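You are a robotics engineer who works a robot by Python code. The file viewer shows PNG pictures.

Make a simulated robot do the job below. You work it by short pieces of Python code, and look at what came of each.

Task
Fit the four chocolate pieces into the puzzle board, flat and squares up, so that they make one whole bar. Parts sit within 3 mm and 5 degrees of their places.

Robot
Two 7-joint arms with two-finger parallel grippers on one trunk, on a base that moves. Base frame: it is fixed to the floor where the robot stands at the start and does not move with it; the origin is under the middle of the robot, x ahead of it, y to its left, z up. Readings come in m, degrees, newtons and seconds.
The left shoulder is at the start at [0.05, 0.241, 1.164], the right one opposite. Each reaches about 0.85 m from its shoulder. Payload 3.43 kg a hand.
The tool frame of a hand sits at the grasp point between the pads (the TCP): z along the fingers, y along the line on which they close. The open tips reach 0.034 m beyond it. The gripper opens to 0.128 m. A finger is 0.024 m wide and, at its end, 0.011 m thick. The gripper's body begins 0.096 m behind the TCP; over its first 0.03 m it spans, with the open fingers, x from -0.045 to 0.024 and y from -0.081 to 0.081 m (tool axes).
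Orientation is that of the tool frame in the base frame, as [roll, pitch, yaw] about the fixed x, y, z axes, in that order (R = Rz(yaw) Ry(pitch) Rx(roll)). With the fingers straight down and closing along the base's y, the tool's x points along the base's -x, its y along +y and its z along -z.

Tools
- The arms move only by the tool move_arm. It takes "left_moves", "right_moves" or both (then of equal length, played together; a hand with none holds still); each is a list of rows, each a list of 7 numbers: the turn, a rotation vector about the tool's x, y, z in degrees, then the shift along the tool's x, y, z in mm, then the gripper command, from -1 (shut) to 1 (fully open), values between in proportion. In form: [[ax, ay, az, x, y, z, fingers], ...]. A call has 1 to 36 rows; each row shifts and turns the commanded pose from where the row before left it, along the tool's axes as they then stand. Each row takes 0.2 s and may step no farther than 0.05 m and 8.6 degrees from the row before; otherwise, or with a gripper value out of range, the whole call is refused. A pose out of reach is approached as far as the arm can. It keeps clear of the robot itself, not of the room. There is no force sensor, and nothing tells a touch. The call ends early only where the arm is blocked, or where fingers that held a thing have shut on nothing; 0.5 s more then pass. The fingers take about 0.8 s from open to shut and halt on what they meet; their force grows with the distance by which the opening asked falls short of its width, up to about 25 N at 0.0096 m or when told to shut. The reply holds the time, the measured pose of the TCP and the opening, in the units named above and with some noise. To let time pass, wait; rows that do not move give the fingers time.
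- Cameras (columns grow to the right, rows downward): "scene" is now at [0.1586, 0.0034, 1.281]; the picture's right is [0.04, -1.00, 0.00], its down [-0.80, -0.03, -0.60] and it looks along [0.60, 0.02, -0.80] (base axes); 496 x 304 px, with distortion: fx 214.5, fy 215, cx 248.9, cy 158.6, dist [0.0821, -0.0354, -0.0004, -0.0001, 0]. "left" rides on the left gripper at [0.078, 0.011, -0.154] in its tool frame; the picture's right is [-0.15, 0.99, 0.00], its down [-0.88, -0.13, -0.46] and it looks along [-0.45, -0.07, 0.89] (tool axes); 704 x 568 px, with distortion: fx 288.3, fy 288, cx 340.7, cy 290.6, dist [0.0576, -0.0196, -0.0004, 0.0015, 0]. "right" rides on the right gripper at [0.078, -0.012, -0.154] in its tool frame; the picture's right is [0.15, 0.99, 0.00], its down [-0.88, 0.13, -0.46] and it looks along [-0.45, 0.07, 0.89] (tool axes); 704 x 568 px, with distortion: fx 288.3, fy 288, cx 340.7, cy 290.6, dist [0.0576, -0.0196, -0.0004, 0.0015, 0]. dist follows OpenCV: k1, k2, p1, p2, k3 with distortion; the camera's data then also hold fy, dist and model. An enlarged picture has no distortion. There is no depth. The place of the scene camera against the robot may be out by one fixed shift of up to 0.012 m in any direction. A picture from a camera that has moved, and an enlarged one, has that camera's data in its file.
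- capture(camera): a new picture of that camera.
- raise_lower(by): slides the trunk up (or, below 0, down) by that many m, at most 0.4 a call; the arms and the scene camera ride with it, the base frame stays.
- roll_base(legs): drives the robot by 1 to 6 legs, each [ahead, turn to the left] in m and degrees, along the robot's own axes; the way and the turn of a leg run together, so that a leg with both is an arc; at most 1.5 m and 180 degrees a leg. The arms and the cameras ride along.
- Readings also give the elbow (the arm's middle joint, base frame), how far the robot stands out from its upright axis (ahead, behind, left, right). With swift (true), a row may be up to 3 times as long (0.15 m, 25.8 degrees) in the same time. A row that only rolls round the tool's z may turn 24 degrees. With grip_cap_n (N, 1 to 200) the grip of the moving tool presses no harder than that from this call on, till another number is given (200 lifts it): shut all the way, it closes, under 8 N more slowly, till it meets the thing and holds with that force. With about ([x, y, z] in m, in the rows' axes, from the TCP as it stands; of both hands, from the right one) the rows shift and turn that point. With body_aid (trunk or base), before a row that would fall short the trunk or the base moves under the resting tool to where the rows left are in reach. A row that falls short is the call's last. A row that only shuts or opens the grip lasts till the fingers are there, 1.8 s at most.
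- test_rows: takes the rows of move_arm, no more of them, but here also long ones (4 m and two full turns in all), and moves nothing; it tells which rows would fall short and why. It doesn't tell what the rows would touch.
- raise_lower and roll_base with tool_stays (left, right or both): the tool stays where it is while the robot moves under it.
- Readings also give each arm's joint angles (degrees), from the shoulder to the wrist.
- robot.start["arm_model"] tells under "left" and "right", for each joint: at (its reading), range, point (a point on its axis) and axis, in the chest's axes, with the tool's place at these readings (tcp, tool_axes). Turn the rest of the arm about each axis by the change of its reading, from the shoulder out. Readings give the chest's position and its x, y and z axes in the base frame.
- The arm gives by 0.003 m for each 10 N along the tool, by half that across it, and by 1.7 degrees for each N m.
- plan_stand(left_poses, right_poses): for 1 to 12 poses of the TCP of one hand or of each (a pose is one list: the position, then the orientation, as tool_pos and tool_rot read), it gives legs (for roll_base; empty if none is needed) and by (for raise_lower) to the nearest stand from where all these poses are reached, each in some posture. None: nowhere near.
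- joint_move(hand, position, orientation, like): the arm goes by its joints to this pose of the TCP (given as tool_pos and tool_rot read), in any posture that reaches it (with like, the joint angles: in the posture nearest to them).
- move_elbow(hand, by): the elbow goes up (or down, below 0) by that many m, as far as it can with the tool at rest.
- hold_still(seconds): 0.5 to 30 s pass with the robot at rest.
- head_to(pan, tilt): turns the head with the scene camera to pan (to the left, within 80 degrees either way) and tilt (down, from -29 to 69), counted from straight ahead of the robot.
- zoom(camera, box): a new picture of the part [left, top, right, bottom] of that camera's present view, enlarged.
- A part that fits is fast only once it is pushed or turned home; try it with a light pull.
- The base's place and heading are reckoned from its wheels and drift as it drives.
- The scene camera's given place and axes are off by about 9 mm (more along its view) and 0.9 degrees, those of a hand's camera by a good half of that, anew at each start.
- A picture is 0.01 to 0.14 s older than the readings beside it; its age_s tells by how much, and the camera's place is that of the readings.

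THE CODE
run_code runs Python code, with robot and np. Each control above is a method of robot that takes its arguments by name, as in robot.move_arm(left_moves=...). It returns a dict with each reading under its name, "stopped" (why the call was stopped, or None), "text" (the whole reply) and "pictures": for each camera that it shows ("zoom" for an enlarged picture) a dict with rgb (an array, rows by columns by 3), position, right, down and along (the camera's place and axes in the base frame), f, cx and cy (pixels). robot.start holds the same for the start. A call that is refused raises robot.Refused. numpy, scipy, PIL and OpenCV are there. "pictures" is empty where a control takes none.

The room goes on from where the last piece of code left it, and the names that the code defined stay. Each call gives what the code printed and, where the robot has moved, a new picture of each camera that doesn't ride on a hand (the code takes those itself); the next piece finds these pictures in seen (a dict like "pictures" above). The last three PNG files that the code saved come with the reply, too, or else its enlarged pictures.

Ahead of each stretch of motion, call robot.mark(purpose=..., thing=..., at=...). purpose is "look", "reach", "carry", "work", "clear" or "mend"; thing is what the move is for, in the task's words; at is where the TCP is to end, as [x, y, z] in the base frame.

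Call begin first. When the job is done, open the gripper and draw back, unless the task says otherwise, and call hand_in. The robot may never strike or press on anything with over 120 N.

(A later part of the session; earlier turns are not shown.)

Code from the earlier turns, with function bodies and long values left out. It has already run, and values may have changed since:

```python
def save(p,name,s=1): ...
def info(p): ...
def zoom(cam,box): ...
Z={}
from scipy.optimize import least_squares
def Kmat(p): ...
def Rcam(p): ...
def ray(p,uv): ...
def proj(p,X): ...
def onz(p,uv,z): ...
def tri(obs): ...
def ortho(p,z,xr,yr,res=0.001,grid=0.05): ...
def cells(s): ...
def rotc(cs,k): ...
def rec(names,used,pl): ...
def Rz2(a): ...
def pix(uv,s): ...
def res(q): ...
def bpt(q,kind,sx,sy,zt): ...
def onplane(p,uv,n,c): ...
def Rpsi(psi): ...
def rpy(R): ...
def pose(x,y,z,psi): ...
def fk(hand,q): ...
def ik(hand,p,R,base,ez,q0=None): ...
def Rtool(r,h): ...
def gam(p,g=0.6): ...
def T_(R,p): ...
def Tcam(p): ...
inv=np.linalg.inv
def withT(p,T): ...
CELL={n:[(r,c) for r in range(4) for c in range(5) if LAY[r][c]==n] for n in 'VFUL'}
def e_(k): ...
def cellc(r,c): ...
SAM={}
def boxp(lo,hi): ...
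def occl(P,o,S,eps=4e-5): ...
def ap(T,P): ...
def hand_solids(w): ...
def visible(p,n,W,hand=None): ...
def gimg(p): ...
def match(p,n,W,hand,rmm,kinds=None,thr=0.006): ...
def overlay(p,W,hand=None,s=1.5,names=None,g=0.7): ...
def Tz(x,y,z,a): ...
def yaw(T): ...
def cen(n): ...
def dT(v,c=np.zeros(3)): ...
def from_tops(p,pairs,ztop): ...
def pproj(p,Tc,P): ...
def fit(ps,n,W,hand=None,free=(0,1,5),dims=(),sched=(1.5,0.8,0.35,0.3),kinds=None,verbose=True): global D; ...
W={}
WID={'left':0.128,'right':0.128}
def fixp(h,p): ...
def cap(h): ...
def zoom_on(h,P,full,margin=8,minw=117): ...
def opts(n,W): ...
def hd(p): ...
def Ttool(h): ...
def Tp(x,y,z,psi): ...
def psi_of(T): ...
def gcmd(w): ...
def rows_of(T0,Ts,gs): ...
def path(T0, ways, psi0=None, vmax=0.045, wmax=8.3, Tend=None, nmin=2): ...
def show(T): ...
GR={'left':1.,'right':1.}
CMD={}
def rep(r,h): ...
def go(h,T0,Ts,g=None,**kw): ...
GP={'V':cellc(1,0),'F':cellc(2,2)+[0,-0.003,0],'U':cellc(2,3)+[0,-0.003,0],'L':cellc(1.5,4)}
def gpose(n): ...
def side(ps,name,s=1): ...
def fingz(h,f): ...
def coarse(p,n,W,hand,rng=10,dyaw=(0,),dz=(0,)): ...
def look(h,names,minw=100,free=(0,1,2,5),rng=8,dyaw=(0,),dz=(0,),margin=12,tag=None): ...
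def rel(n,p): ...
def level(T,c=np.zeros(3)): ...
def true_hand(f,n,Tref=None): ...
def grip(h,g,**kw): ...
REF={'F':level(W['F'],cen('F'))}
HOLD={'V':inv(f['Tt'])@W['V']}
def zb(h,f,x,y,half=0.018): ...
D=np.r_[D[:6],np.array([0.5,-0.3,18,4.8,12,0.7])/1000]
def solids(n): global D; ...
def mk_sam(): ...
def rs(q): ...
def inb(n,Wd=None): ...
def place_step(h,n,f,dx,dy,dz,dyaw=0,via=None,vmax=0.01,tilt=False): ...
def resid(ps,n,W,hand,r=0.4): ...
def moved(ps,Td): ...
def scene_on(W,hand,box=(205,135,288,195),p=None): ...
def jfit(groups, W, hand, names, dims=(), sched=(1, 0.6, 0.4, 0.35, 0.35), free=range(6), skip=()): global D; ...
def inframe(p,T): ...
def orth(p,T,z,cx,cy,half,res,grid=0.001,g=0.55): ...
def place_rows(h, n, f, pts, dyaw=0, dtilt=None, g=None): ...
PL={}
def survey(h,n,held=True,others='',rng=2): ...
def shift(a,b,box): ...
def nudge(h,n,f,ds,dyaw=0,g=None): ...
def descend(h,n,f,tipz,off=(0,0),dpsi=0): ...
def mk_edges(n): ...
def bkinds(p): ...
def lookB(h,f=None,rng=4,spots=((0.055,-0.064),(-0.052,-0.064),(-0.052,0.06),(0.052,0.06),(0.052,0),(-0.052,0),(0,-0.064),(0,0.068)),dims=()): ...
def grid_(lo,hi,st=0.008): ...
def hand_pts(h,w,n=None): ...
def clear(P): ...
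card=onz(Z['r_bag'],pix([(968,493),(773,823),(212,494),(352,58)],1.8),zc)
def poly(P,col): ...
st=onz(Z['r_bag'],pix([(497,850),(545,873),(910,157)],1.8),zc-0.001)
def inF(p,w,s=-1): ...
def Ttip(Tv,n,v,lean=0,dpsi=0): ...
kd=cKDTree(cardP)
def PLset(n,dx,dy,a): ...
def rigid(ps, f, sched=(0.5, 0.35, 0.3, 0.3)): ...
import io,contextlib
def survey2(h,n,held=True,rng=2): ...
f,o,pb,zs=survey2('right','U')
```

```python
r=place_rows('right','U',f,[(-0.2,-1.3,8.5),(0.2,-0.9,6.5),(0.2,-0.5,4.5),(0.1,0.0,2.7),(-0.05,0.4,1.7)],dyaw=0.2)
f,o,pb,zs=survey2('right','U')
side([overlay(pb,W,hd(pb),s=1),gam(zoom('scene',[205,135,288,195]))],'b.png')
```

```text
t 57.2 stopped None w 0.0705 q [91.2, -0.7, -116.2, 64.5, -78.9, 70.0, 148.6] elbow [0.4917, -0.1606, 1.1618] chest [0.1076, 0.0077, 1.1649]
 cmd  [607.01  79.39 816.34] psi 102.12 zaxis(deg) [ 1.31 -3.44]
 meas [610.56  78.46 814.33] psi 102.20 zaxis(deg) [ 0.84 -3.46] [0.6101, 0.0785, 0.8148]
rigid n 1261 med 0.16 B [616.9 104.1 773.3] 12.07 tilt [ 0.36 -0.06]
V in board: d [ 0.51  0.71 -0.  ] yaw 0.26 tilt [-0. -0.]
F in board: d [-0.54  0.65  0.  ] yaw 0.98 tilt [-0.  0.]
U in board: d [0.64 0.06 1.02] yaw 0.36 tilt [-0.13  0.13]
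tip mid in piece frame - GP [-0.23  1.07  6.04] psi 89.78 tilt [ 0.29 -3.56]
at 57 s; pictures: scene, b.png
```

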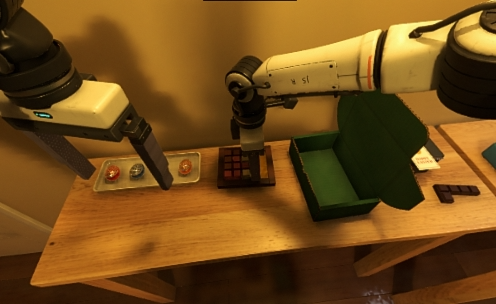

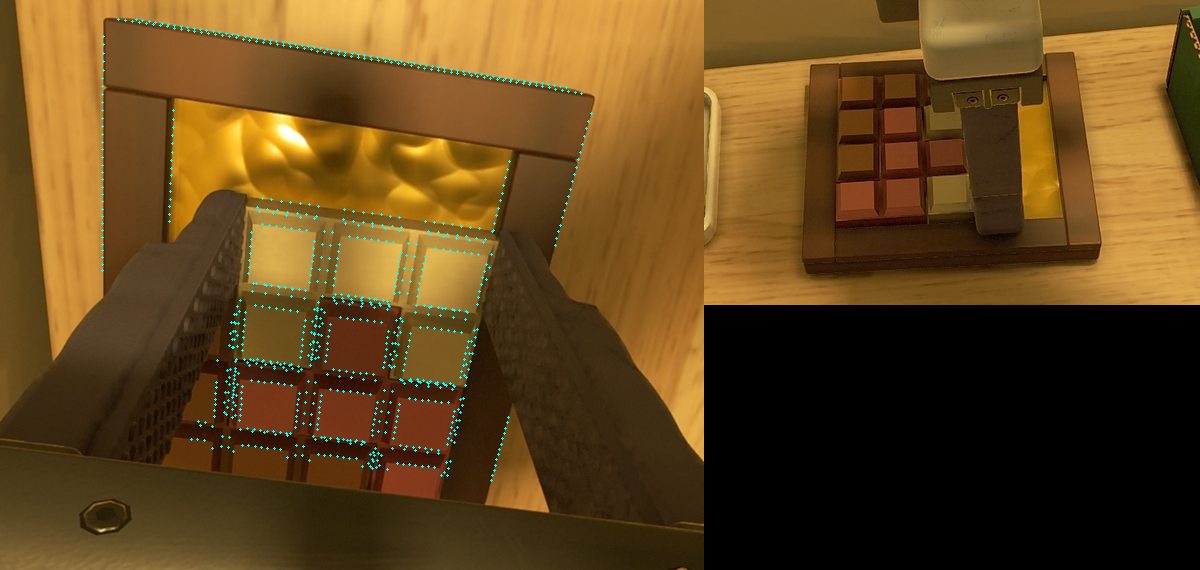

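```python
r=place_rows('right','U',f,[(-0.25,0.7,1.5)],dyaw=0.05)
def survey3(h,n,held=True,rng=2):
    with contextlib.redirect_stdout(io.StringIO()):
        f,o,pb,zs=survey2(h,n,held,rng)
        for m in PL:
            W[m]=coarse(pb,m,W,hd(f),1.6,dyaw=(-0.6,0,0.6));W[m]=fit(zs,m,W,hd(f),sched=(.8,.6,.4,.35),kinds=('top',));PL[m]=inv(W['B'])@W[m]
    rigid(zs,f)
    for m in list(PL)+[n]: inb(m)
    if held: rel(n,f)
    return f,o,pb,zs
f,o,pb,zs=survey3('right','U')
side([overlay(pb,W,hd(pb),s=2)],'b.png')
```

```text
t 57.7 stopped None w 0.0705 q [91.5, -0.4, -116.4, 65.4, -79.2, 69.6, 149.8] elbow [0.4948, -0.1635, 1.1648] chest [0.1079, 0.0077, 1.1648]
 cmd  [606.8   79.71 816.1 ] psi 101.98 zaxis(deg) [ 1.18 -3.53]
 meas [609.51  78.47 814.71] psi 101.71 zaxis(deg) [ 1.2  -3.43] [0.6096, 0.0782, 0.815]
rigid n 1427 med 0.14 B [616.3 104.3 773.5] 11.9 tilt [0.14 0.02]
V in board: d [ 0.52  0.74 -0.  ] yaw 0.26 tilt [-0.  0.]
F in board: d [0.39 0.68 0.  ] yaw 0.96 tilt [-0.  0.]
U in board: d [ 0.57 -0.11  1.18] yaw 0.04 tilt [-0.28  0.06]
tip mid in piece frame - GP [-0.23  1.06  6.07] psi 89.77 tilt [ 0.32 -3.56]
at 58 s; pictures: scene, b.png
```

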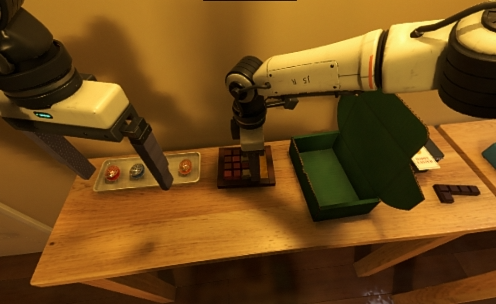

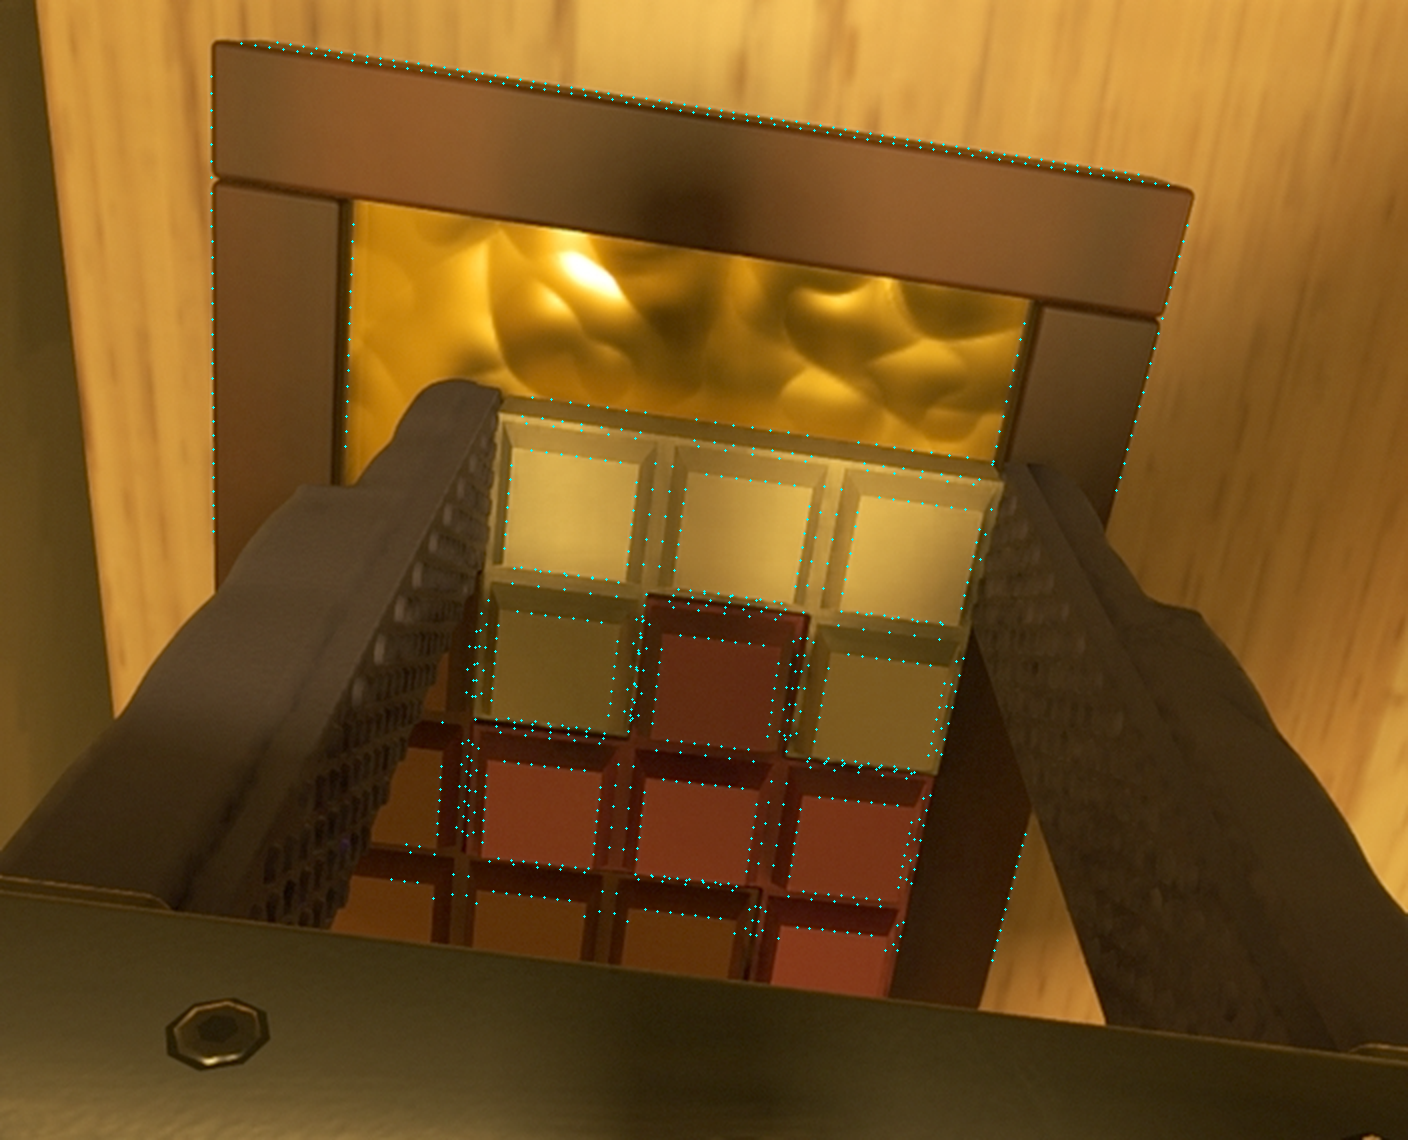

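```python
r=nudge('right','U',f,[(-0.35,0.35,1.3)],0.05)
f,o,pb,zs=survey3('right','U')
side([overlay(pb,W,hd(pb),s=1)],'b.png')
```

```text
t 58.2 stopped None w 0.0705 q [91.5, -0.5, -116.4, 65.5, -79.2, 69.6, 149.9] elbow [0.4952, -0.1618, 1.1613] chest [0.1079, 0.0078, 1.1647]
 cmd  [607.25  79.27 817.09] psi 102.01 zaxis(deg) [ 1.36 -3.4 ]
 meas [608.56  78.73 815.04] psi 101.74 zaxis(deg) [ 1.23 -3.48] [0.6081, 0.079, 0.8137]
rigid n 1434 med 0.16 B [616.2 104.2 773.7] 12.11 tilt [0.22 0.1 ]
V in board: d [ 0.52  0.69 -0.  ] yaw 0.26 tilt [-0.  0.]
F in board: d [0.02 0.67 0.  ] yaw 0.49 tilt [-0.  0.]
U in board: d [-0.23  0.41  1.21] yaw -0.14 tilt [-0.41  0.09]
tip mid in piece frame - GP [-0.23  1.06  6.08] psi 89.77 tilt [ 0.32 -3.52]
at 58 s; pictures: scene, b.png
```

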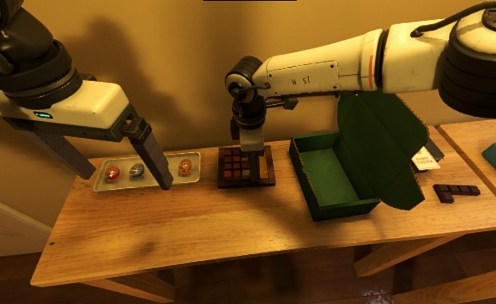

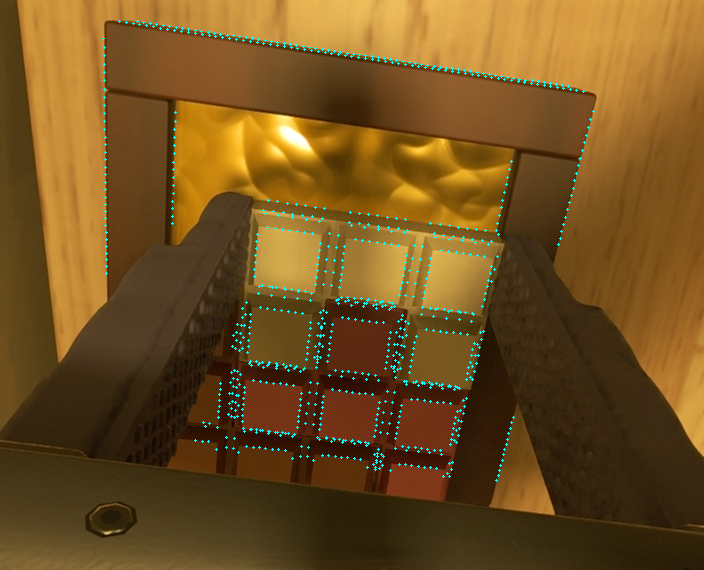

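```python
robot.mark(purpose='clear',thing='white chocolate piece',at=[0.607,0.08,0.89])
r=grip('right',gcmd(0.079))
f,o,pb,zs=survey3('right','U')
side([overlay(pb,W,hd(pb),s=1),gam(zoom('scene',[205,135,288,195]))],'b.png')
Tu=inv(W['B'])@W['U'];e=(ap(Tu,cen('U'))-cen('U'))*1000;PLset('U',e[0],e[1],yaw(Tu))
p=Z['r_bag'];Wt={'L':W['L'].copy()};Wt['L'][2,3]=0.759
Wt['L']=coarse(p,'L',Wt,None,6,dyaw=(-.5,0,.5));Wt['L']=fit([p],'L',Wt,None)
print('card in L-GP',(ap(inv(Wt['L']),card)-GP['L'])*1000);print('lip',(ap(inv(Wt['L']),st)-GP['L'])*1000)
print('box corner',(ap(inv(Wt['L']),onz(p,pix([(885,20)],1.8),0.83))-GP['L'])*1000)
side([overlay(p,Wt,None,s=1.5)],'a.png')
```

```text
t 58.9 stopped None w 0.0788 q [91.5, -0.5, -116.4, 65.5, -79.2, 69.6, 149.9] elbow [0.4952, -0.1618, 1.1613] chest [0.1079, 0.0078, 1.1648]
 cmd  [607.25  79.27 817.09] psi 102.01 zaxis(deg) [ 1.36 -3.4 ]
 meas [608.26  78.95 814.96] psi 101.76 zaxis(deg) [ 1.21 -3.47] [0.6078, 0.0792, 0.8136]
rigid n 1536 med 0.14 B [616.5 104.  773.6] 12.08 tilt [0.26 0.06]
V in board: d [ 0.51  0.68 -0.  ] yaw 0.24 tilt [-0. -0.]
F in board: d [-0.18  0.68  0.  ] yaw 0.13 tilt [-0. -0.]
U in board: d [-0.41  0.87 -0.07] yaw -0.12 tilt [ 0.02 -0.07]
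tip mid in piece frame - GP [-0.69  1.2   7.48] psi 89.81 tilt [ 0.75 -3.71]
L n 133 med px 0.24 cen [ 620.6606 -424.5791  759.    ] yaw 96.13 {}
card in L-GP [[ 72.2311 -17.4145  73.9082]
 [121.2503  -9.0111  73.9082]
 [134.8877 -88.057   73.9082]
 [ 85.3841 -96.2932  73.9082]]
lip [[151.1068 -36.1768  72.9082]
 [149.4266 -29.0361  72.9082]
 [ 51.8197 -45.5607  72.9082]]
box corner [[ 44.4493 -55.8255  71.    ]]
at 59 s; pictures: scene, b.png, a.png
```

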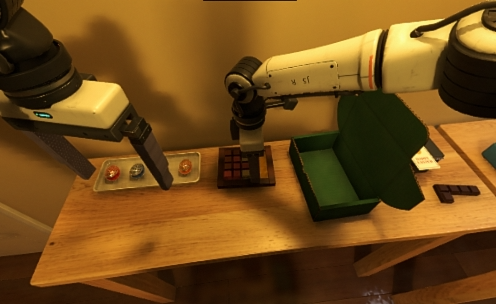

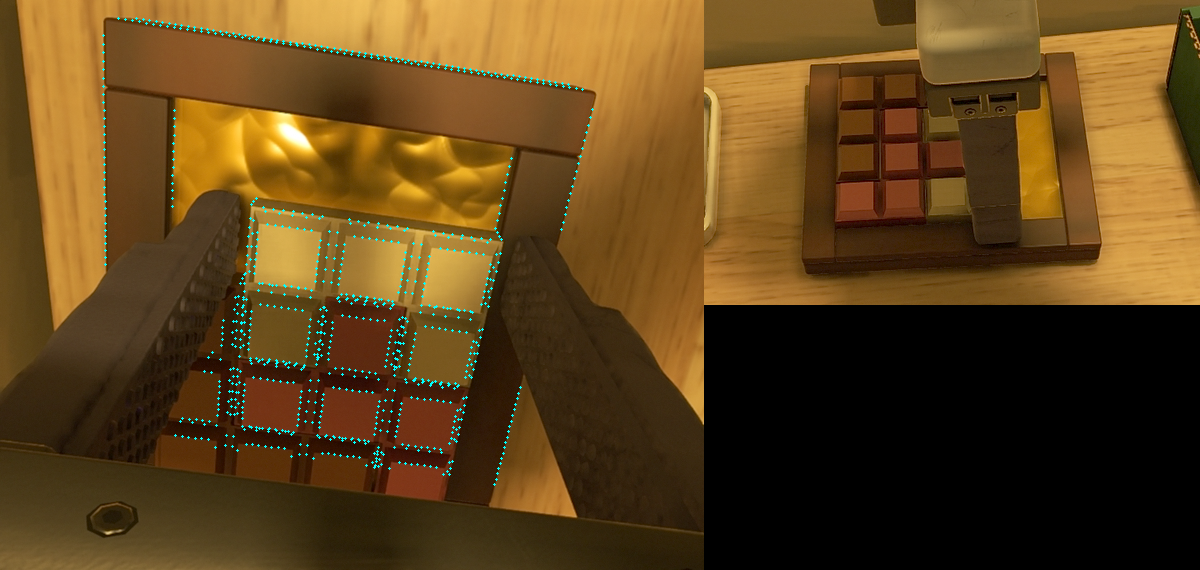

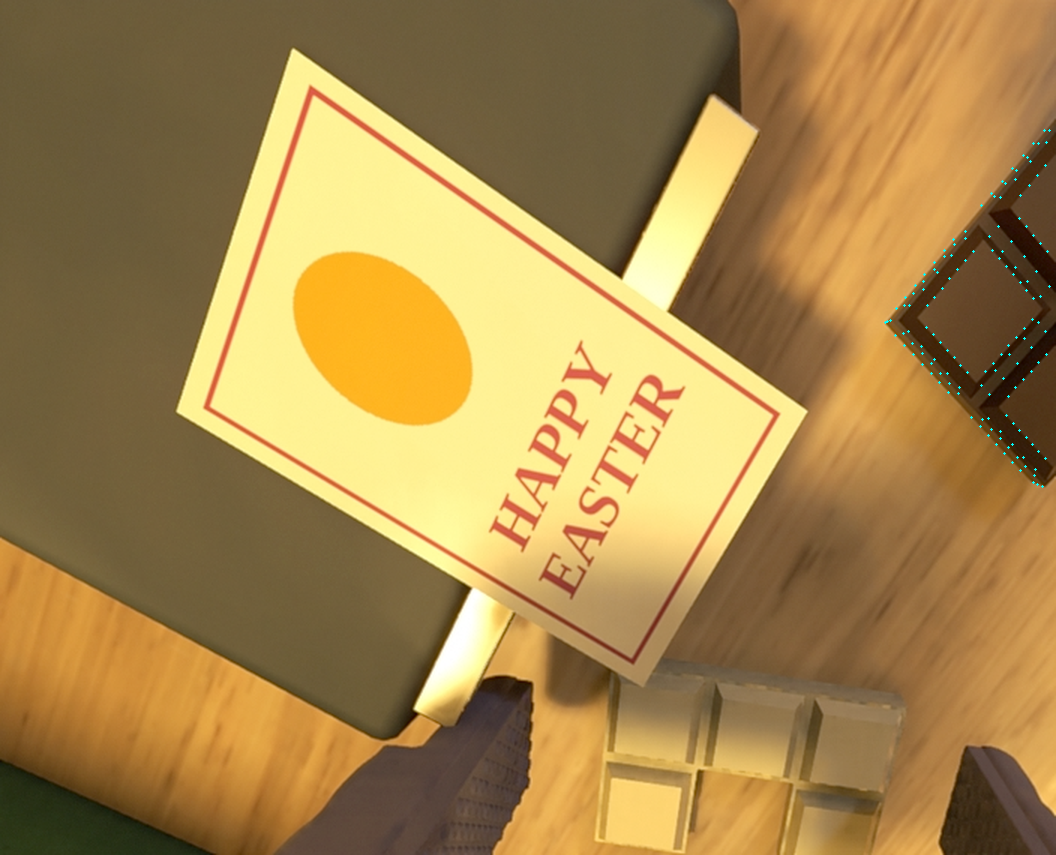

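```python
W['L']=Wt['L'].copy();W['L'][:3,3]+=[0.001,-0.0005,0];TL=W['L'].copy()
T0=CMD['right'];c=T0[:3,3];p0=psi_of(T0)
g=ap(TL,GP['L']+np.array([-0.001,0.007,0]));ps=yaw(TL)+90
Ts=path(T0,[(c[0],c[1],0.89,p0),(0.55,0.04,1.0,p0+5),(0.445,-0.13,1.105,p0+25),(0.455,-0.31,1.105,p0+50),(0.58,-0.42,1.0,ps),(g[0],g[1],0.91,ps),(g[0],g[1],0.825,ps)],vmax=0.04);n=len(Ts);print(n)
gs=np.interp(np.arange(n),[n*0.55,n*0.8],[GR['right'],gcmd(0.106)])
cl=[]
for T,gg in zip(Ts,gs): P=ap(T,hand_pts('right',(gg+1)*.064));cl.append([*clear(P),kd.query(P)[0].min().round(3)])
cl=np.array(cl);print(cl.T)
tx=robot.test_rows(right_moves=rows_of(T0,Ts,gs))['text'];print(tx)
assert cl[:,0].min()>0.025 and cl[:,2].min()>0.009 and 'every row is in reach' in tx
robot.mark(purpose='reach',thing='dark chocolate piece',at=[float(g[0]),float(g[1]),0.799])
r=go('right',T0,Ts,gs)
f,o=look('right','L',tag='L1',free=range(6),rng=8,dyaw=(-1,0,1),dz=(-3,0,3),margin=18);rel('L',f)
side([gam(f,0.7),overlay(o['L'],W,hd(f),s=1)],'a.png')
```

```text
26
[[0.09  0.089 0.096 0.113 0.132 0.147 0.156 0.154 0.133 0.113 0.098 0.074
  0.055 0.041 0.039 0.047 0.062 0.079 0.097 0.117 0.135 0.143 0.148 0.151
  0.152 0.152]
 [0.053 0.058 0.069 0.086 0.108 0.132 0.156 0.181 0.205 0.229 0.246 0.257
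  0.264 0.266 0.263 0.252 0.237 0.218 0.199 0.181 0.165 0.151 0.142 0.137
  0.136 0.135]
 [0.298 0.315 0.334 0.338 0.337 0.333 0.328 0.322 0.318 0.315 0.312 0.307
  0.299 0.288 0.273 0.253 0.229 0.203 0.177 0.15  0.119 0.083 0.045 0.014
  0.012 0.012]]
every row is in reach
t 64.6 stopped None w 0.1056 q [94.6, 70.9, -116.1, 80.9, -84.6, 69.3, 10.6] elbow [0.3474, -0.4924, 1.162] chest [0.1079, 0.0079, 1.1643]
 cmd  [ 620.35 -433.47  825.  ] psi -173.87 zaxis(deg) [0. 0.]
 meas [ 618.24 -433.88  822.44] psi -174.13 zaxis(deg) [-0.46 -0.06] [0.6184, -0.432, 0.8225]
L n 352 med px 0.14 cen [ 621.9795 -425.5055  759.4718] yaw 96.08 {}
    tilt [0.09 0.42]
tip mid in piece frame - GP [-0.94  9.75 28.9 ] psi 89.78 tilt [0.39 0.34]
at 65 s; pictures: scene, a.png
```

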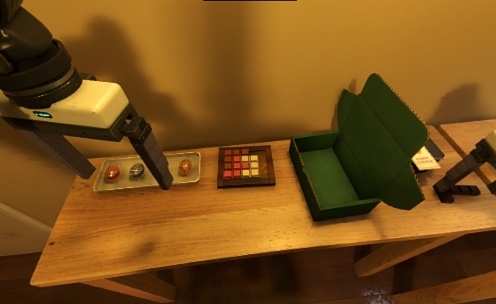

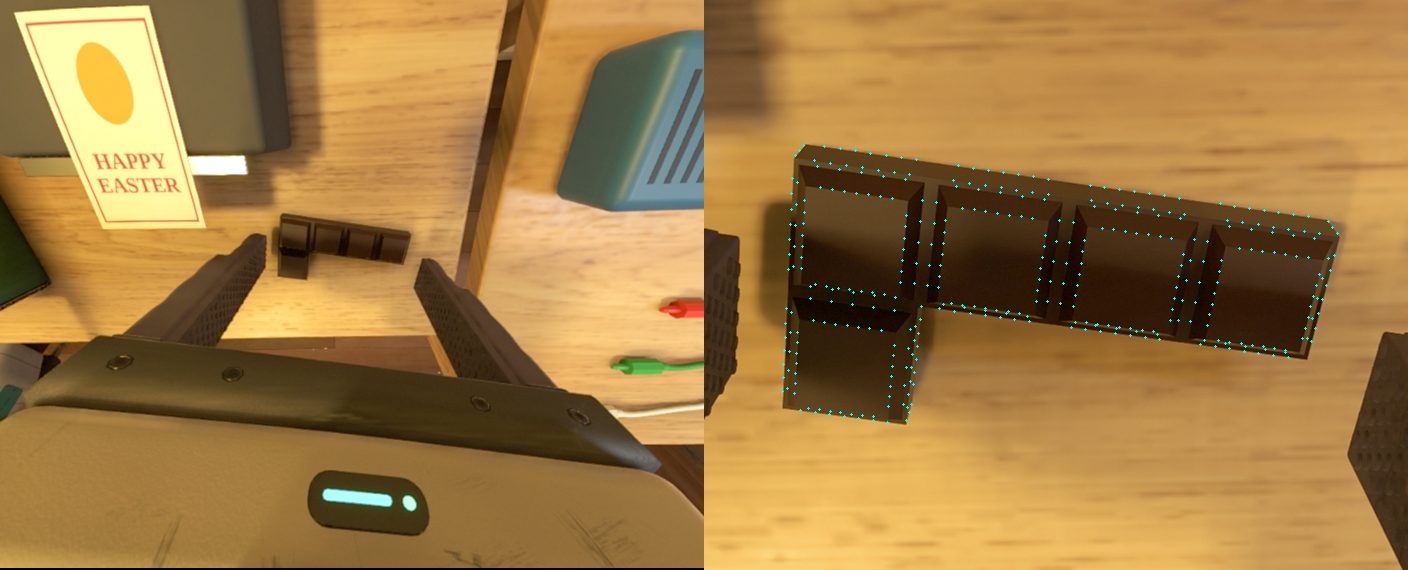

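```python
cc=onz(inframe(f,W['L']),[(205,226)],0.074)[0];print('card corner',(cc-GP['L'])*1000)
T0,Tv=true_hand(f,'L')
Ts=[Ttip(Tv,'L',v) for v in[(-0.9,6,27),(-0.8,1,22),(-0.7,-1.0,15),(-0.6,-1.4,9),(-0.6,-1.4,5.9)]]
r=go('right',T0,Ts)
f,o=look('right','L',tag='L2',free=range(6),rng=5,margin=18);rel('L',f)
print('card corner in tool',ap(inv(f['Tt'])@W['L'],cc)*1000)
side([gam(f,0.7),overlay(o['L'],W,hd(f),s=1)],'a.png')
```

```text
card corner [ 72.3956 -17.7459  74.    ]
t 65.9 stopped None w 0.1056 q [90.9, 67.8, -116.2, 77.2, -84.0, 65.6, 10.0] elbow [0.3584, -0.4845, 1.1592] chest [0.108, 0.0078, 1.1643]
 cmd  [ 628.97 -432.6   799.37] psi -173.92 zaxis(deg) [0. 0.]
 meas [ 628.33 -429.97  798.6 ] psi -173.97 zaxis(deg) [-0.   -0.28] [0.6293, -0.4301, 0.7993]
L n 330 med px 0.09 cen [ 621.6769 -423.45    758.7806] yaw 96.24 {}
    tilt [-0.02  0.19]
tip mid in piece frame - GP [-0.19 -1.09  5.8 ] psi 89.78 tilt [-0.09  0.03]
card corner in tool [ 16.3453 -72.543  -34.3257]
at 66 s; pictures: scene, a.png
```

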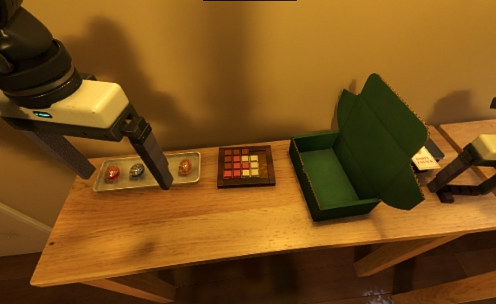

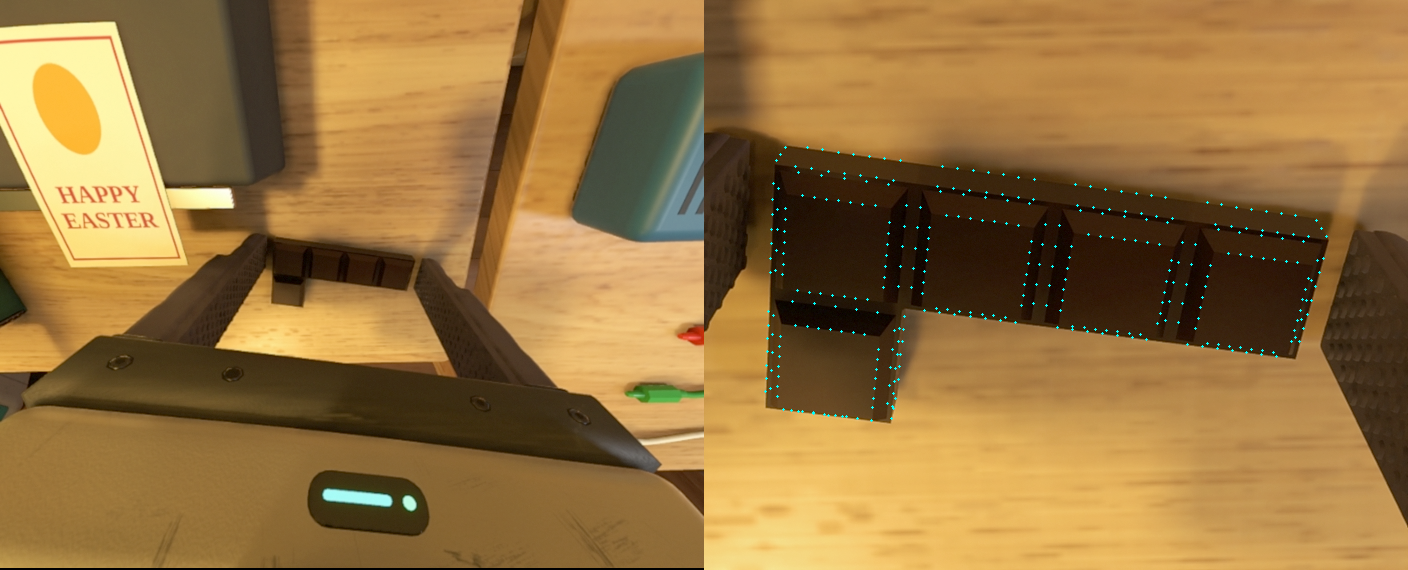

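```python
r=grip('right',-1,grip_cap_n=15)
f,o=look('right','L',tag='L3',free=range(6),rng=3);Tr=rel('L',f)
assert 0.092<WID['right']<0.097 and np.abs(np.degrees(Tr[:2,2])).max()<1.5
HOLD['L']=inv(f['Tt'])@W['L']
REF['B']=Tz(0.6165,0.1044,0.7738,12.07)
T0=f['Tt'].copy();c=T0[:3,3];p0=psi_of(T0)%360
Tg=REF['B']@Tz(0,0.0003,0,0)@inv(HOLD['L']);g=Tg[:3,3];ps=psi_of(Tg);print(show(T0),show(Tg))
Ts=path(T0,[(c[0]-0.008,c[1]-0.003,0.86,p0),(0.57,-0.42,1.0,p0-3),(0.45,-0.31,1.11,ps+50),(0.44,-0.13,1.11,ps+25),(0.555,0.03,1.0,ps+3),(g[0],g[1],0.90,ps),(g[0],g[1],g[2]+0.022,ps)],psi0=p0,vmax=0.038,Tend=Tg);print(len(Ts))
HP=hand_pts('right',0.095,'L');cl=[]
for T in Ts: P=ap(T,HP);cl.append([*clear(P),kd.query(P)[0].min().round(3)])
cl=np.array(cl);print(cl.T)
tx=robot.test_rows(right_moves=rows_of(T0,Ts,[-1]*len(Ts)))['text'];print(tx)
assert cl[:,0].min()>0.025 and cl[:,1].min()>0.02 and cl[:,2].min()>0.004 and 'every row is in reach' in tx
robot.mark(purpose='carry',thing='dark chocolate piece',at=[float(v) for v in g])
r=go('right',T0,Ts)
f,o,pb,zs=survey3('right','L')
side([overlay(pb,W,hd(pb),s=2)],'b.png')
```

```text
t 66.9 stopped None w 0.0948 q [91.0, 67.8, -116.2, 77.3, -84.0, 65.6, 10.1] elbow [0.3584, -0.4845, 1.1592] chest [0.1079, 0.0078, 1.1643]
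 cmd  [ 628.97 -432.6   799.37] psi -173.92 zaxis(deg) [0. 0.]
 meas [ 629.32 -431.35  800.34] psi -174.08 zaxis(deg) [ 0.12 -0.28] [0.6293, -0.4302, 0.7998]
L n 316 med px 0.16 cen [ 622.4099 -424.7792  760.2283] yaw 96.06 {}
    tilt [-0.15  0.14]
tip mid in piece frame - GP [-0.25 -1.45  6.08] psi 89.85 tilt [-0.14  0.05]
[ 629.32 -431.35  800.34] psi -174.08 zaxis(deg) [ 0.12 -0.28] [626.62  56.28 813.88] psi 101.92 zaxis(deg) [-0.15  0.02]
27
[[0.157 0.155 0.151 0.146 0.139 0.126 0.108 0.089 0.072 0.055 0.042 0.042
  0.049 0.064 0.081 0.098 0.117 0.134 0.152 0.145 0.135 0.122 0.101 0.079
  0.066 0.065 0.065]
 [0.129 0.135 0.144 0.155 0.166 0.18  0.195 0.211 0.229 0.246 0.258 0.266
  0.268 0.265 0.257 0.244 0.221 0.197 0.172 0.147 0.121 0.095 0.071 0.051
  0.039 0.035 0.034]
 [0.008 0.013 0.029 0.063 0.098 0.132 0.162 0.19  0.215 0.24  0.262 0.281
  0.296 0.305 0.311 0.314 0.316 0.317 0.318 0.32  0.323 0.325 0.323 0.314
  0.292 0.276 0.268]]
every row is in reach
t 72.8 stopped None w 0.0947 q [93.9, 5.5, -115.2, 68.2, -76.3, 68.8, 144.8] elbow [0.4986, -0.1954, 1.1756] chest [0.1067, 0.0069, 1.1623]
 cmd  [626.62  56.28 835.88] psi 101.92 zaxis(deg) [-0.15  0.02]
 meas [625.4   57.61 836.07] psi 102.29 zaxis(deg) [-0.17 -0.17] [0.6246, 0.0569, 0.8358]
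rigid n 2301 med 0.22 B [617.1 102.7 774.1] 12.17 tilt [0.43 0.02]
V in board: d [ 0.45  2.29 -0.  ] yaw 0.20 tilt [-0.  0.]
F in board: d [-0.27  2.4   0.  ] yaw 0.12 tilt [-0.  0.]
U in board: d [-0.49  1.89 -0.  ] yaw -0.10 tilt [-0.  0.]
L in board: d [-1.5   3.57 22.19] yaw 0.29 tilt [-0.31  0.15]
tip mid in piece frame - GP [-0.23 -1.37  5.89] psi 89.82 tilt [-0.09 -0.05]
at 73 s; pictures: scene, b.png
```

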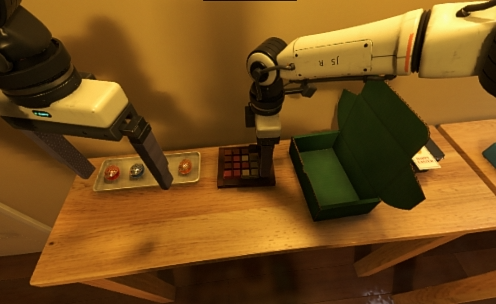

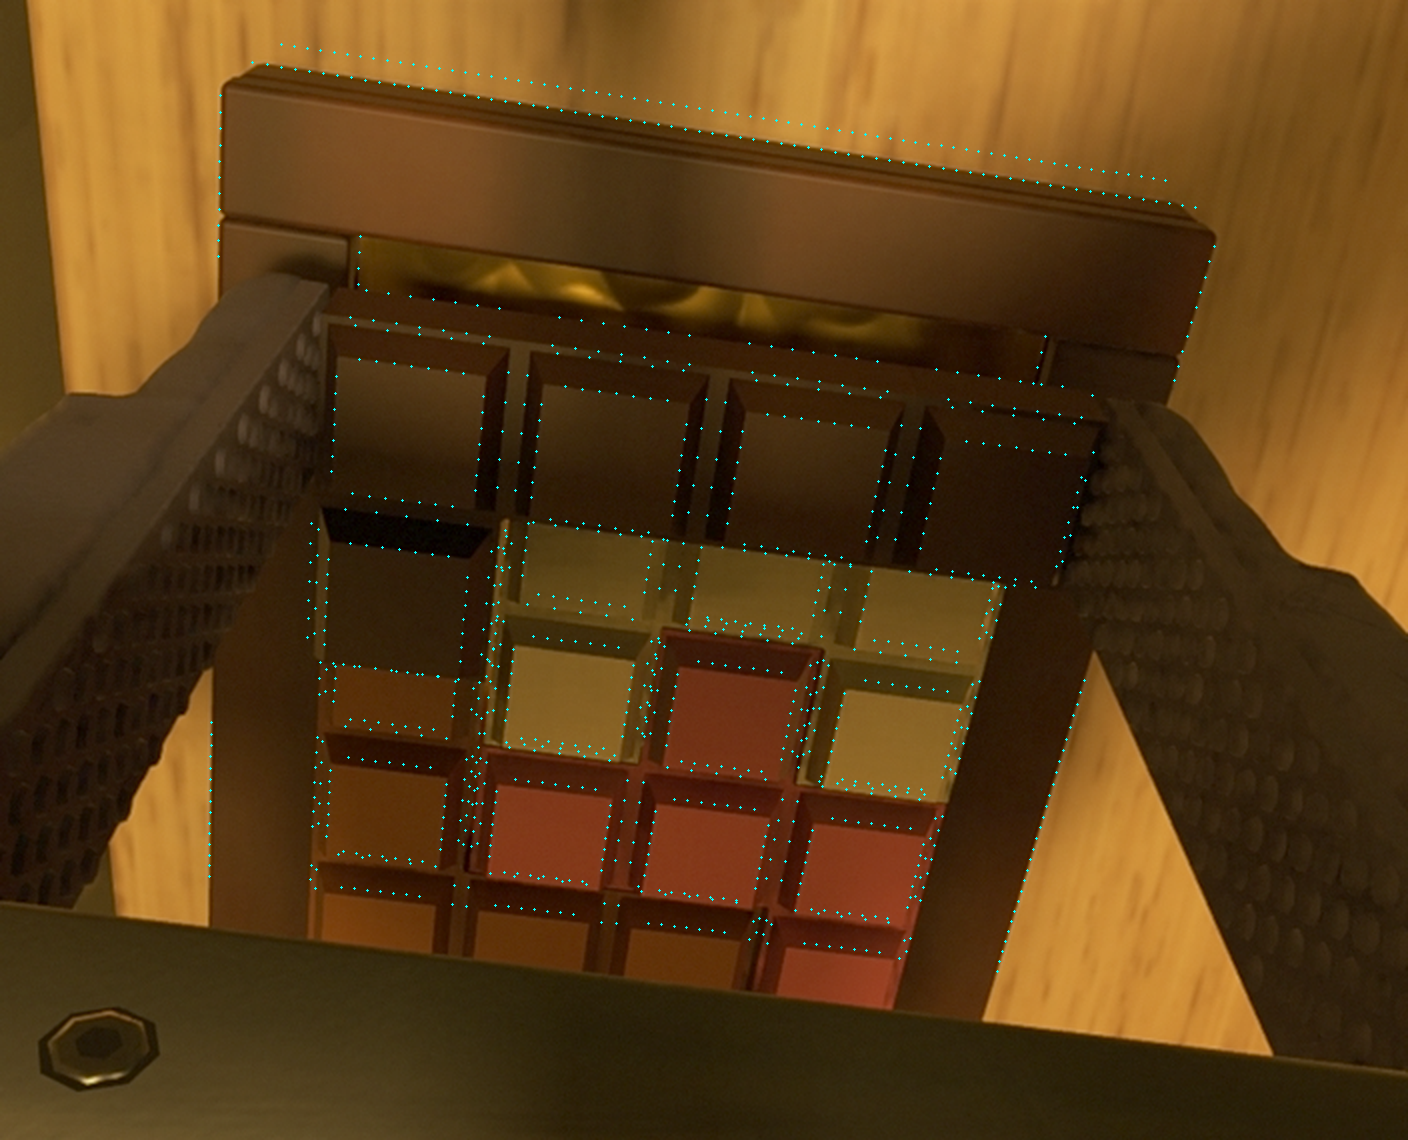

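```python
PLset('V',0.51,0.68,0.24);PLset('F',-0.18,0.68,0.13);PLset('U',-0.41,0.87,-0.12)
def survey4(h,n,held=True,rng=2):
    f=cap(h)
    if held: W[n]=f['Tt']@HOLD[n]
    W['B']=REF['B'].copy()
    def sync():
        for m,T in PL.items(): W[m]=W['B']@T
    sync()
    with contextlib.redirect_stdout(io.StringIO()):
        f,o=look(h,n,free=range(6),rng=rng,tag='s',dz=(0,) if held else (-2,-1,0,1))
        zl=[zoom_on(h,ap(W[n],[cellc(*q)+[a*.013,b*.013,.01] for q in qs for a in(1,-1) for b in(1,-1)]),f,margin=3) for qs in (CELL[n][:3],CELL[n][3:])]
        W[n]=fit(zl+[o[n]],n,W,hd(f),free=range(6),sched=(.35,.3,.3))
        pb=zoom_on(h,opts('B',W),f,margin=10)
        W['F']=coarse(pb,'F',W,hd(f),4,dz=(-1.5,0,1.5));W['F']=fit([pb],'F',W,hd(f),free=(0,1,2,5),sched=(1,.8,.6,.4),kinds=('top',));W['B']=W['F']@inv(PL['F']);sync()
        zs=[zoom_on(h,opts(m,W),f) for m in PL]+[zb(h,f,x,y,0.02) for x,y in((0.055,-0.064),(-0.052,-0.064),(0.052,0),(-0.052,0))]
    rigid(zs,f,sched=(.9,.7,.5,.35,.3,.3));resid(zs,'B',W,hd(f))
    for m in list(PL)+[n]: inb(m)
    if held: rel(n,f)
    return f,o,pb,zs
f,o,pb,zs=survey4('right','L')
side([overlay(pb,W,hd(pb),s=2)],'b.png')
side([orth(zs[3],W['B'],0.0043,0.05,-0.061,0.008,2.6e-5,0.002,0.45),orth(zs[4],W['B'],0.0043,-0.05,-0.061,0.008,2.6e-5,0.002,0.45)],'a.png')
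```

```text
rigid n 1922 med 0.18 B [616.5 105.4 774.1] 12.18 tilt [ 0.35 -0.02]
    {'if0': (3, 0.07, 0.07), 'if2': (4, 0.06, 0.06), 'ob1': (51, 0.0, 0.01), 'ot0': (34, -0.01, 0.01), 'ot1': (52, 0.07, 0.07), 'ot2': (56, -0.0, 0.02)}
V in board: d [0.46 0.82 0.  ] yaw 0.24 tilt [-0. -0.]
F in board: d [-0.24  0.81  0.  ] yaw 0.16 tilt [-0. -0.]
U in board: d [-0.46  0.95  0.  ] yaw -0.12 tilt [-0. -0.]
L in board: d [-1.45  0.81 22.18] yaw 0.27 tilt [-0.25  0.17]
tip mid in piece frame - GP [-0.22 -1.38  5.9 ] psi 89.84 tilt [-0.12 -0.04]
at 73 s; pictures: b.png, a.png
```

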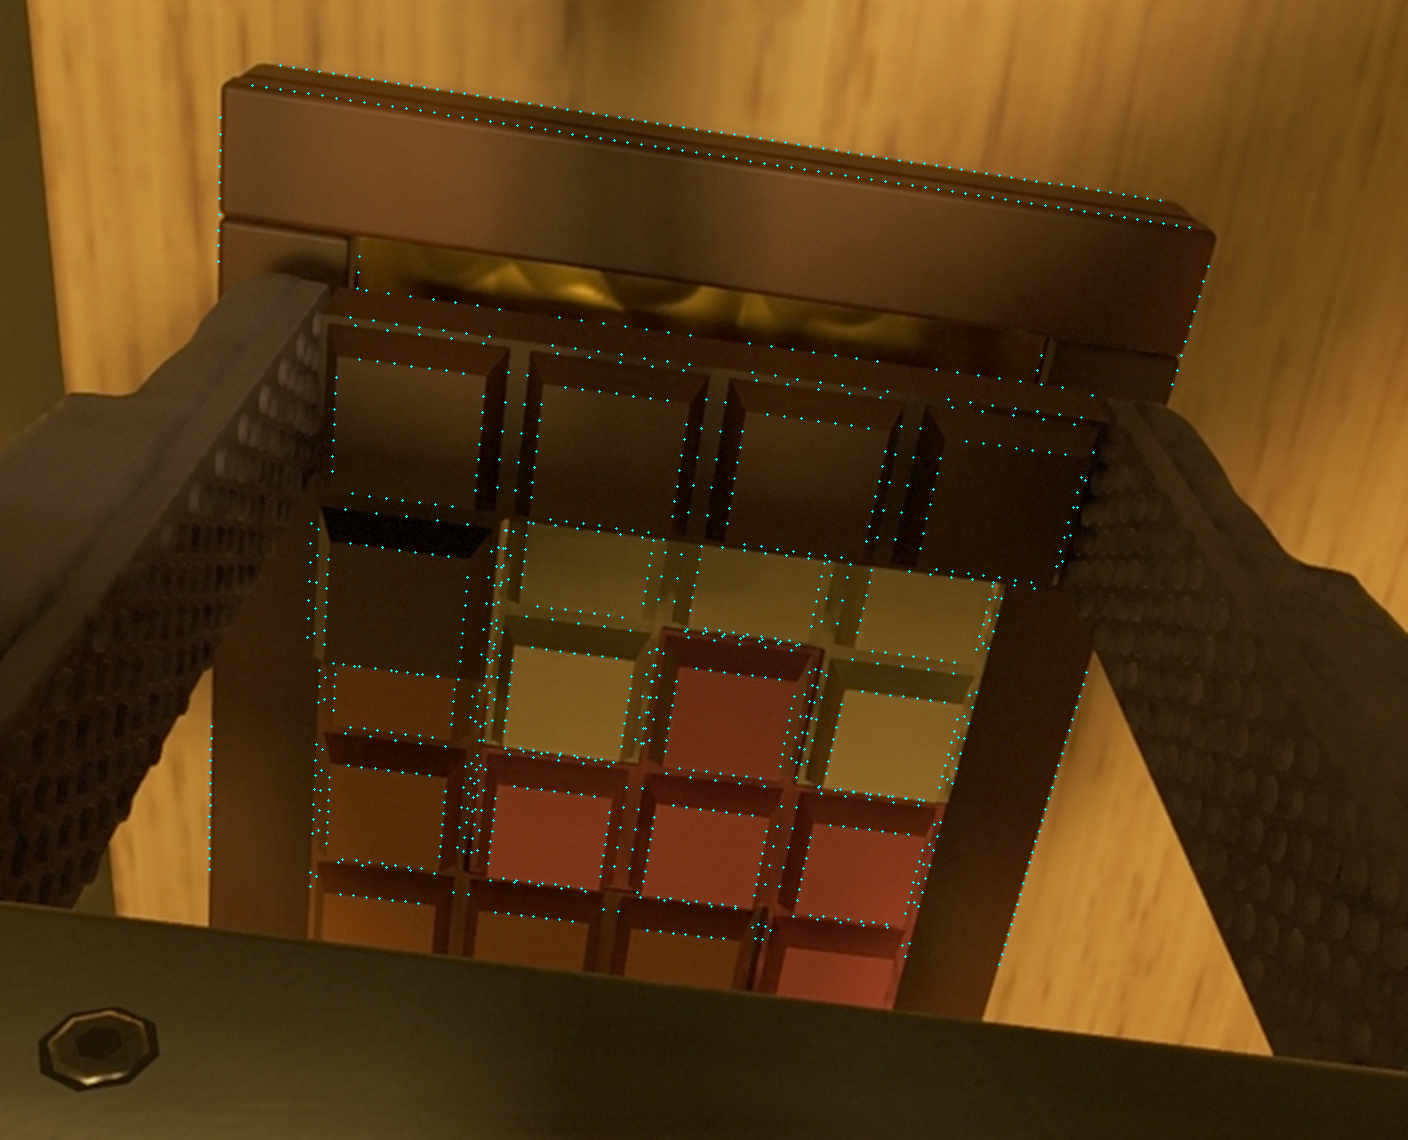

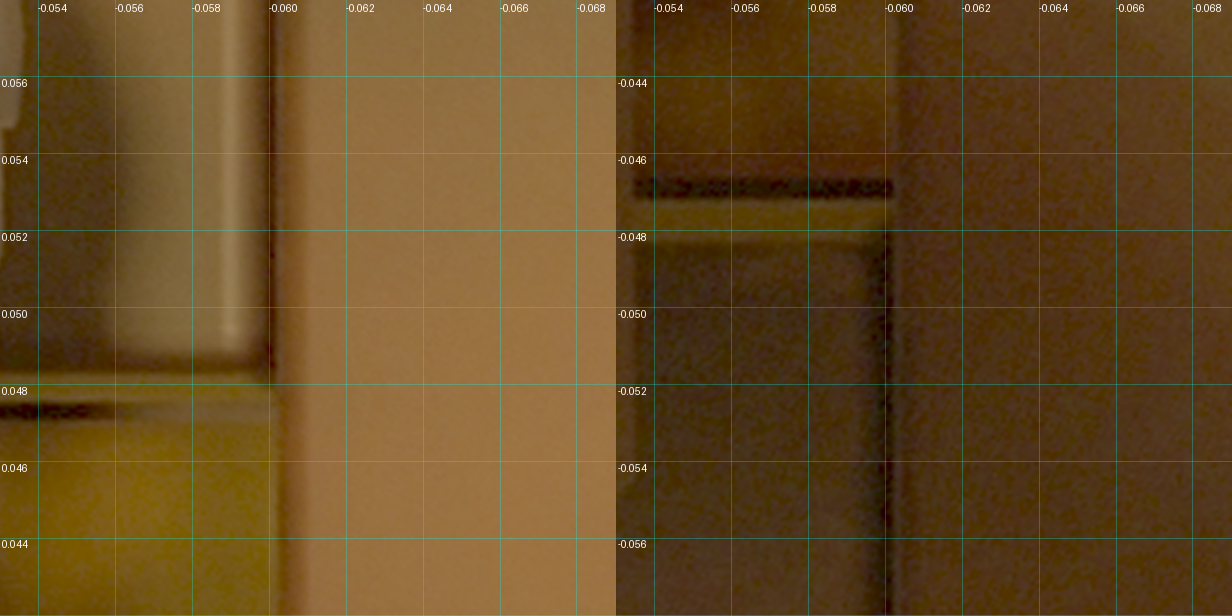

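```python
r=place_rows('right','L',f,[(-0.6,0.4,20.5),(0.3,0.0,17),(0.4,0.0,13.2),(0.3,0.1,9.8),(0.1,0.4,7.5)],dyaw=0.0)
f,o,pb,zs=survey4('right','L')
side([overlay(pb,W,hd(pb),s=1),gam(zoom('scene',[205,135,288,195]))],'b.png')
```

```text
t 74.2 stopped None w 0.0947 q [92.1, 4.8, -115.8, 66.5, -77.0, 67.7, 144.7] elbow [0.4969, -0.1895, 1.1652] chest [0.1067, 0.0068, 1.1623]
 cmd  [626.49  56.6  821.18] psi 101.91 zaxis(deg) [ 0.18 -0.19]
 meas [627.09  56.25 819.28] psi 101.70 zaxis(deg) [-0.16 -0.15] [0.6272, 0.0567, 0.8201]
rigid n 1785 med 0.16 B [617.2 104.5 772.6] 12.03 tilt [ 0.43 -0.06]
    {'ob1': (48, -0.0, 0.03), 'ot0': (30, -0.03, 0.04), 'ot1': (50, 0.05, 0.05), 'ot2': (40, -0.0, 0.0)}
V in board: d [0.45 0.89 0.  ] yaw 0.23 tilt [0. 0.]
F in board: d [-0.26  0.85  0.  ] yaw 0.13 tilt [ 0. -0.]
U in board: d [-0.48  0.99 -0.  ] yaw -0.11 tilt [ 0. -0.]
L in board: d [-0.27  0.03  6.91] yaw -0.15 tilt [-0.28  0.14]
tip mid in piece frame - GP [-0.22 -1.38  5.87] psi 89.82 tilt [-0.06 -0.12]
at 74 s; pictures: scene, b.png
```

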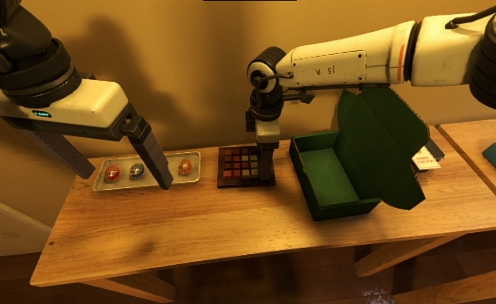

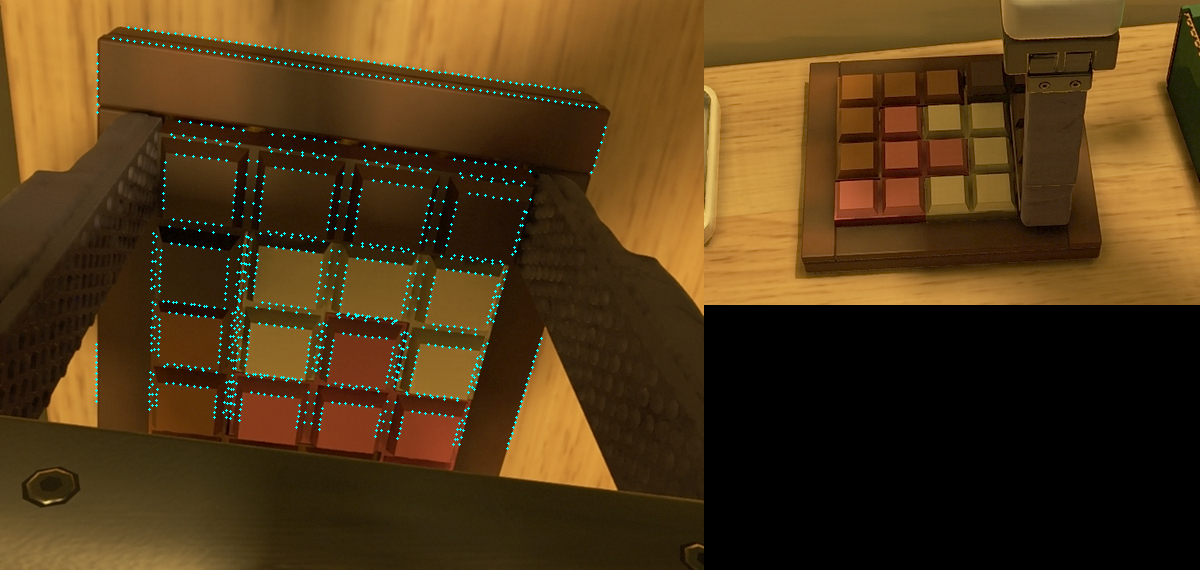

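```python
r=place_rows('right','L',f,[(-0.12,0.35,5.6),(-0.1,0.4,4.1)],dyaw=-0.05)
f,o,pb,zs=survey4('right','L')
side([overlay(pb,W,hd(pb),s=1),gam(zoom('scene',[205,135,288,195]))],'b.png')
```

```text
t 74.8 stopped None w 0.0947 q [91.8, 4.7, -115.9, 66.3, -77.1, 67.5, 144.6] elbow [0.5003, -0.1924, 1.1659] chest [0.1068, 0.0068, 1.1623]
 cmd  [626.23  56.57 817.75] psi 101.84 zaxis(deg) [ 0.27 -0.21]
 meas [626.67  55.65 816.8 ] psi 101.75 zaxis(deg) [-0.25 -0.17] [0.6265, 0.0569, 0.8165]
rigid n 1781 med 0.16 B [616.7 103.5 773. ] 12.08 tilt [ 0.43 -0.06]
    {'ob1': (47, 0.01, 0.02), 'ot0': (29, -0.03, 0.03), 'ot1': (48, 0.03, 0.03), 'ot2': (36, -0.01, 0.01)}
V in board: d [0.46 0.89 0.  ] yaw 0.26 tilt [-0.  0.]
F in board: d [-0.24  0.84  0.  ] yaw 0.16 tilt [-0.  0.]
U in board: d [-0.45  0.98  0.  ] yaw -0.10 tilt [-0.  0.]
L in board: d [-0.19  0.46  4.01] yaw -0.14 tilt [-0.19  0.09]
tip mid in piece frame - GP [-0.23 -1.39  5.89] psi 89.81 tilt [-0.06 -0.17]
at 75 s; pictures: scene, b.png
```

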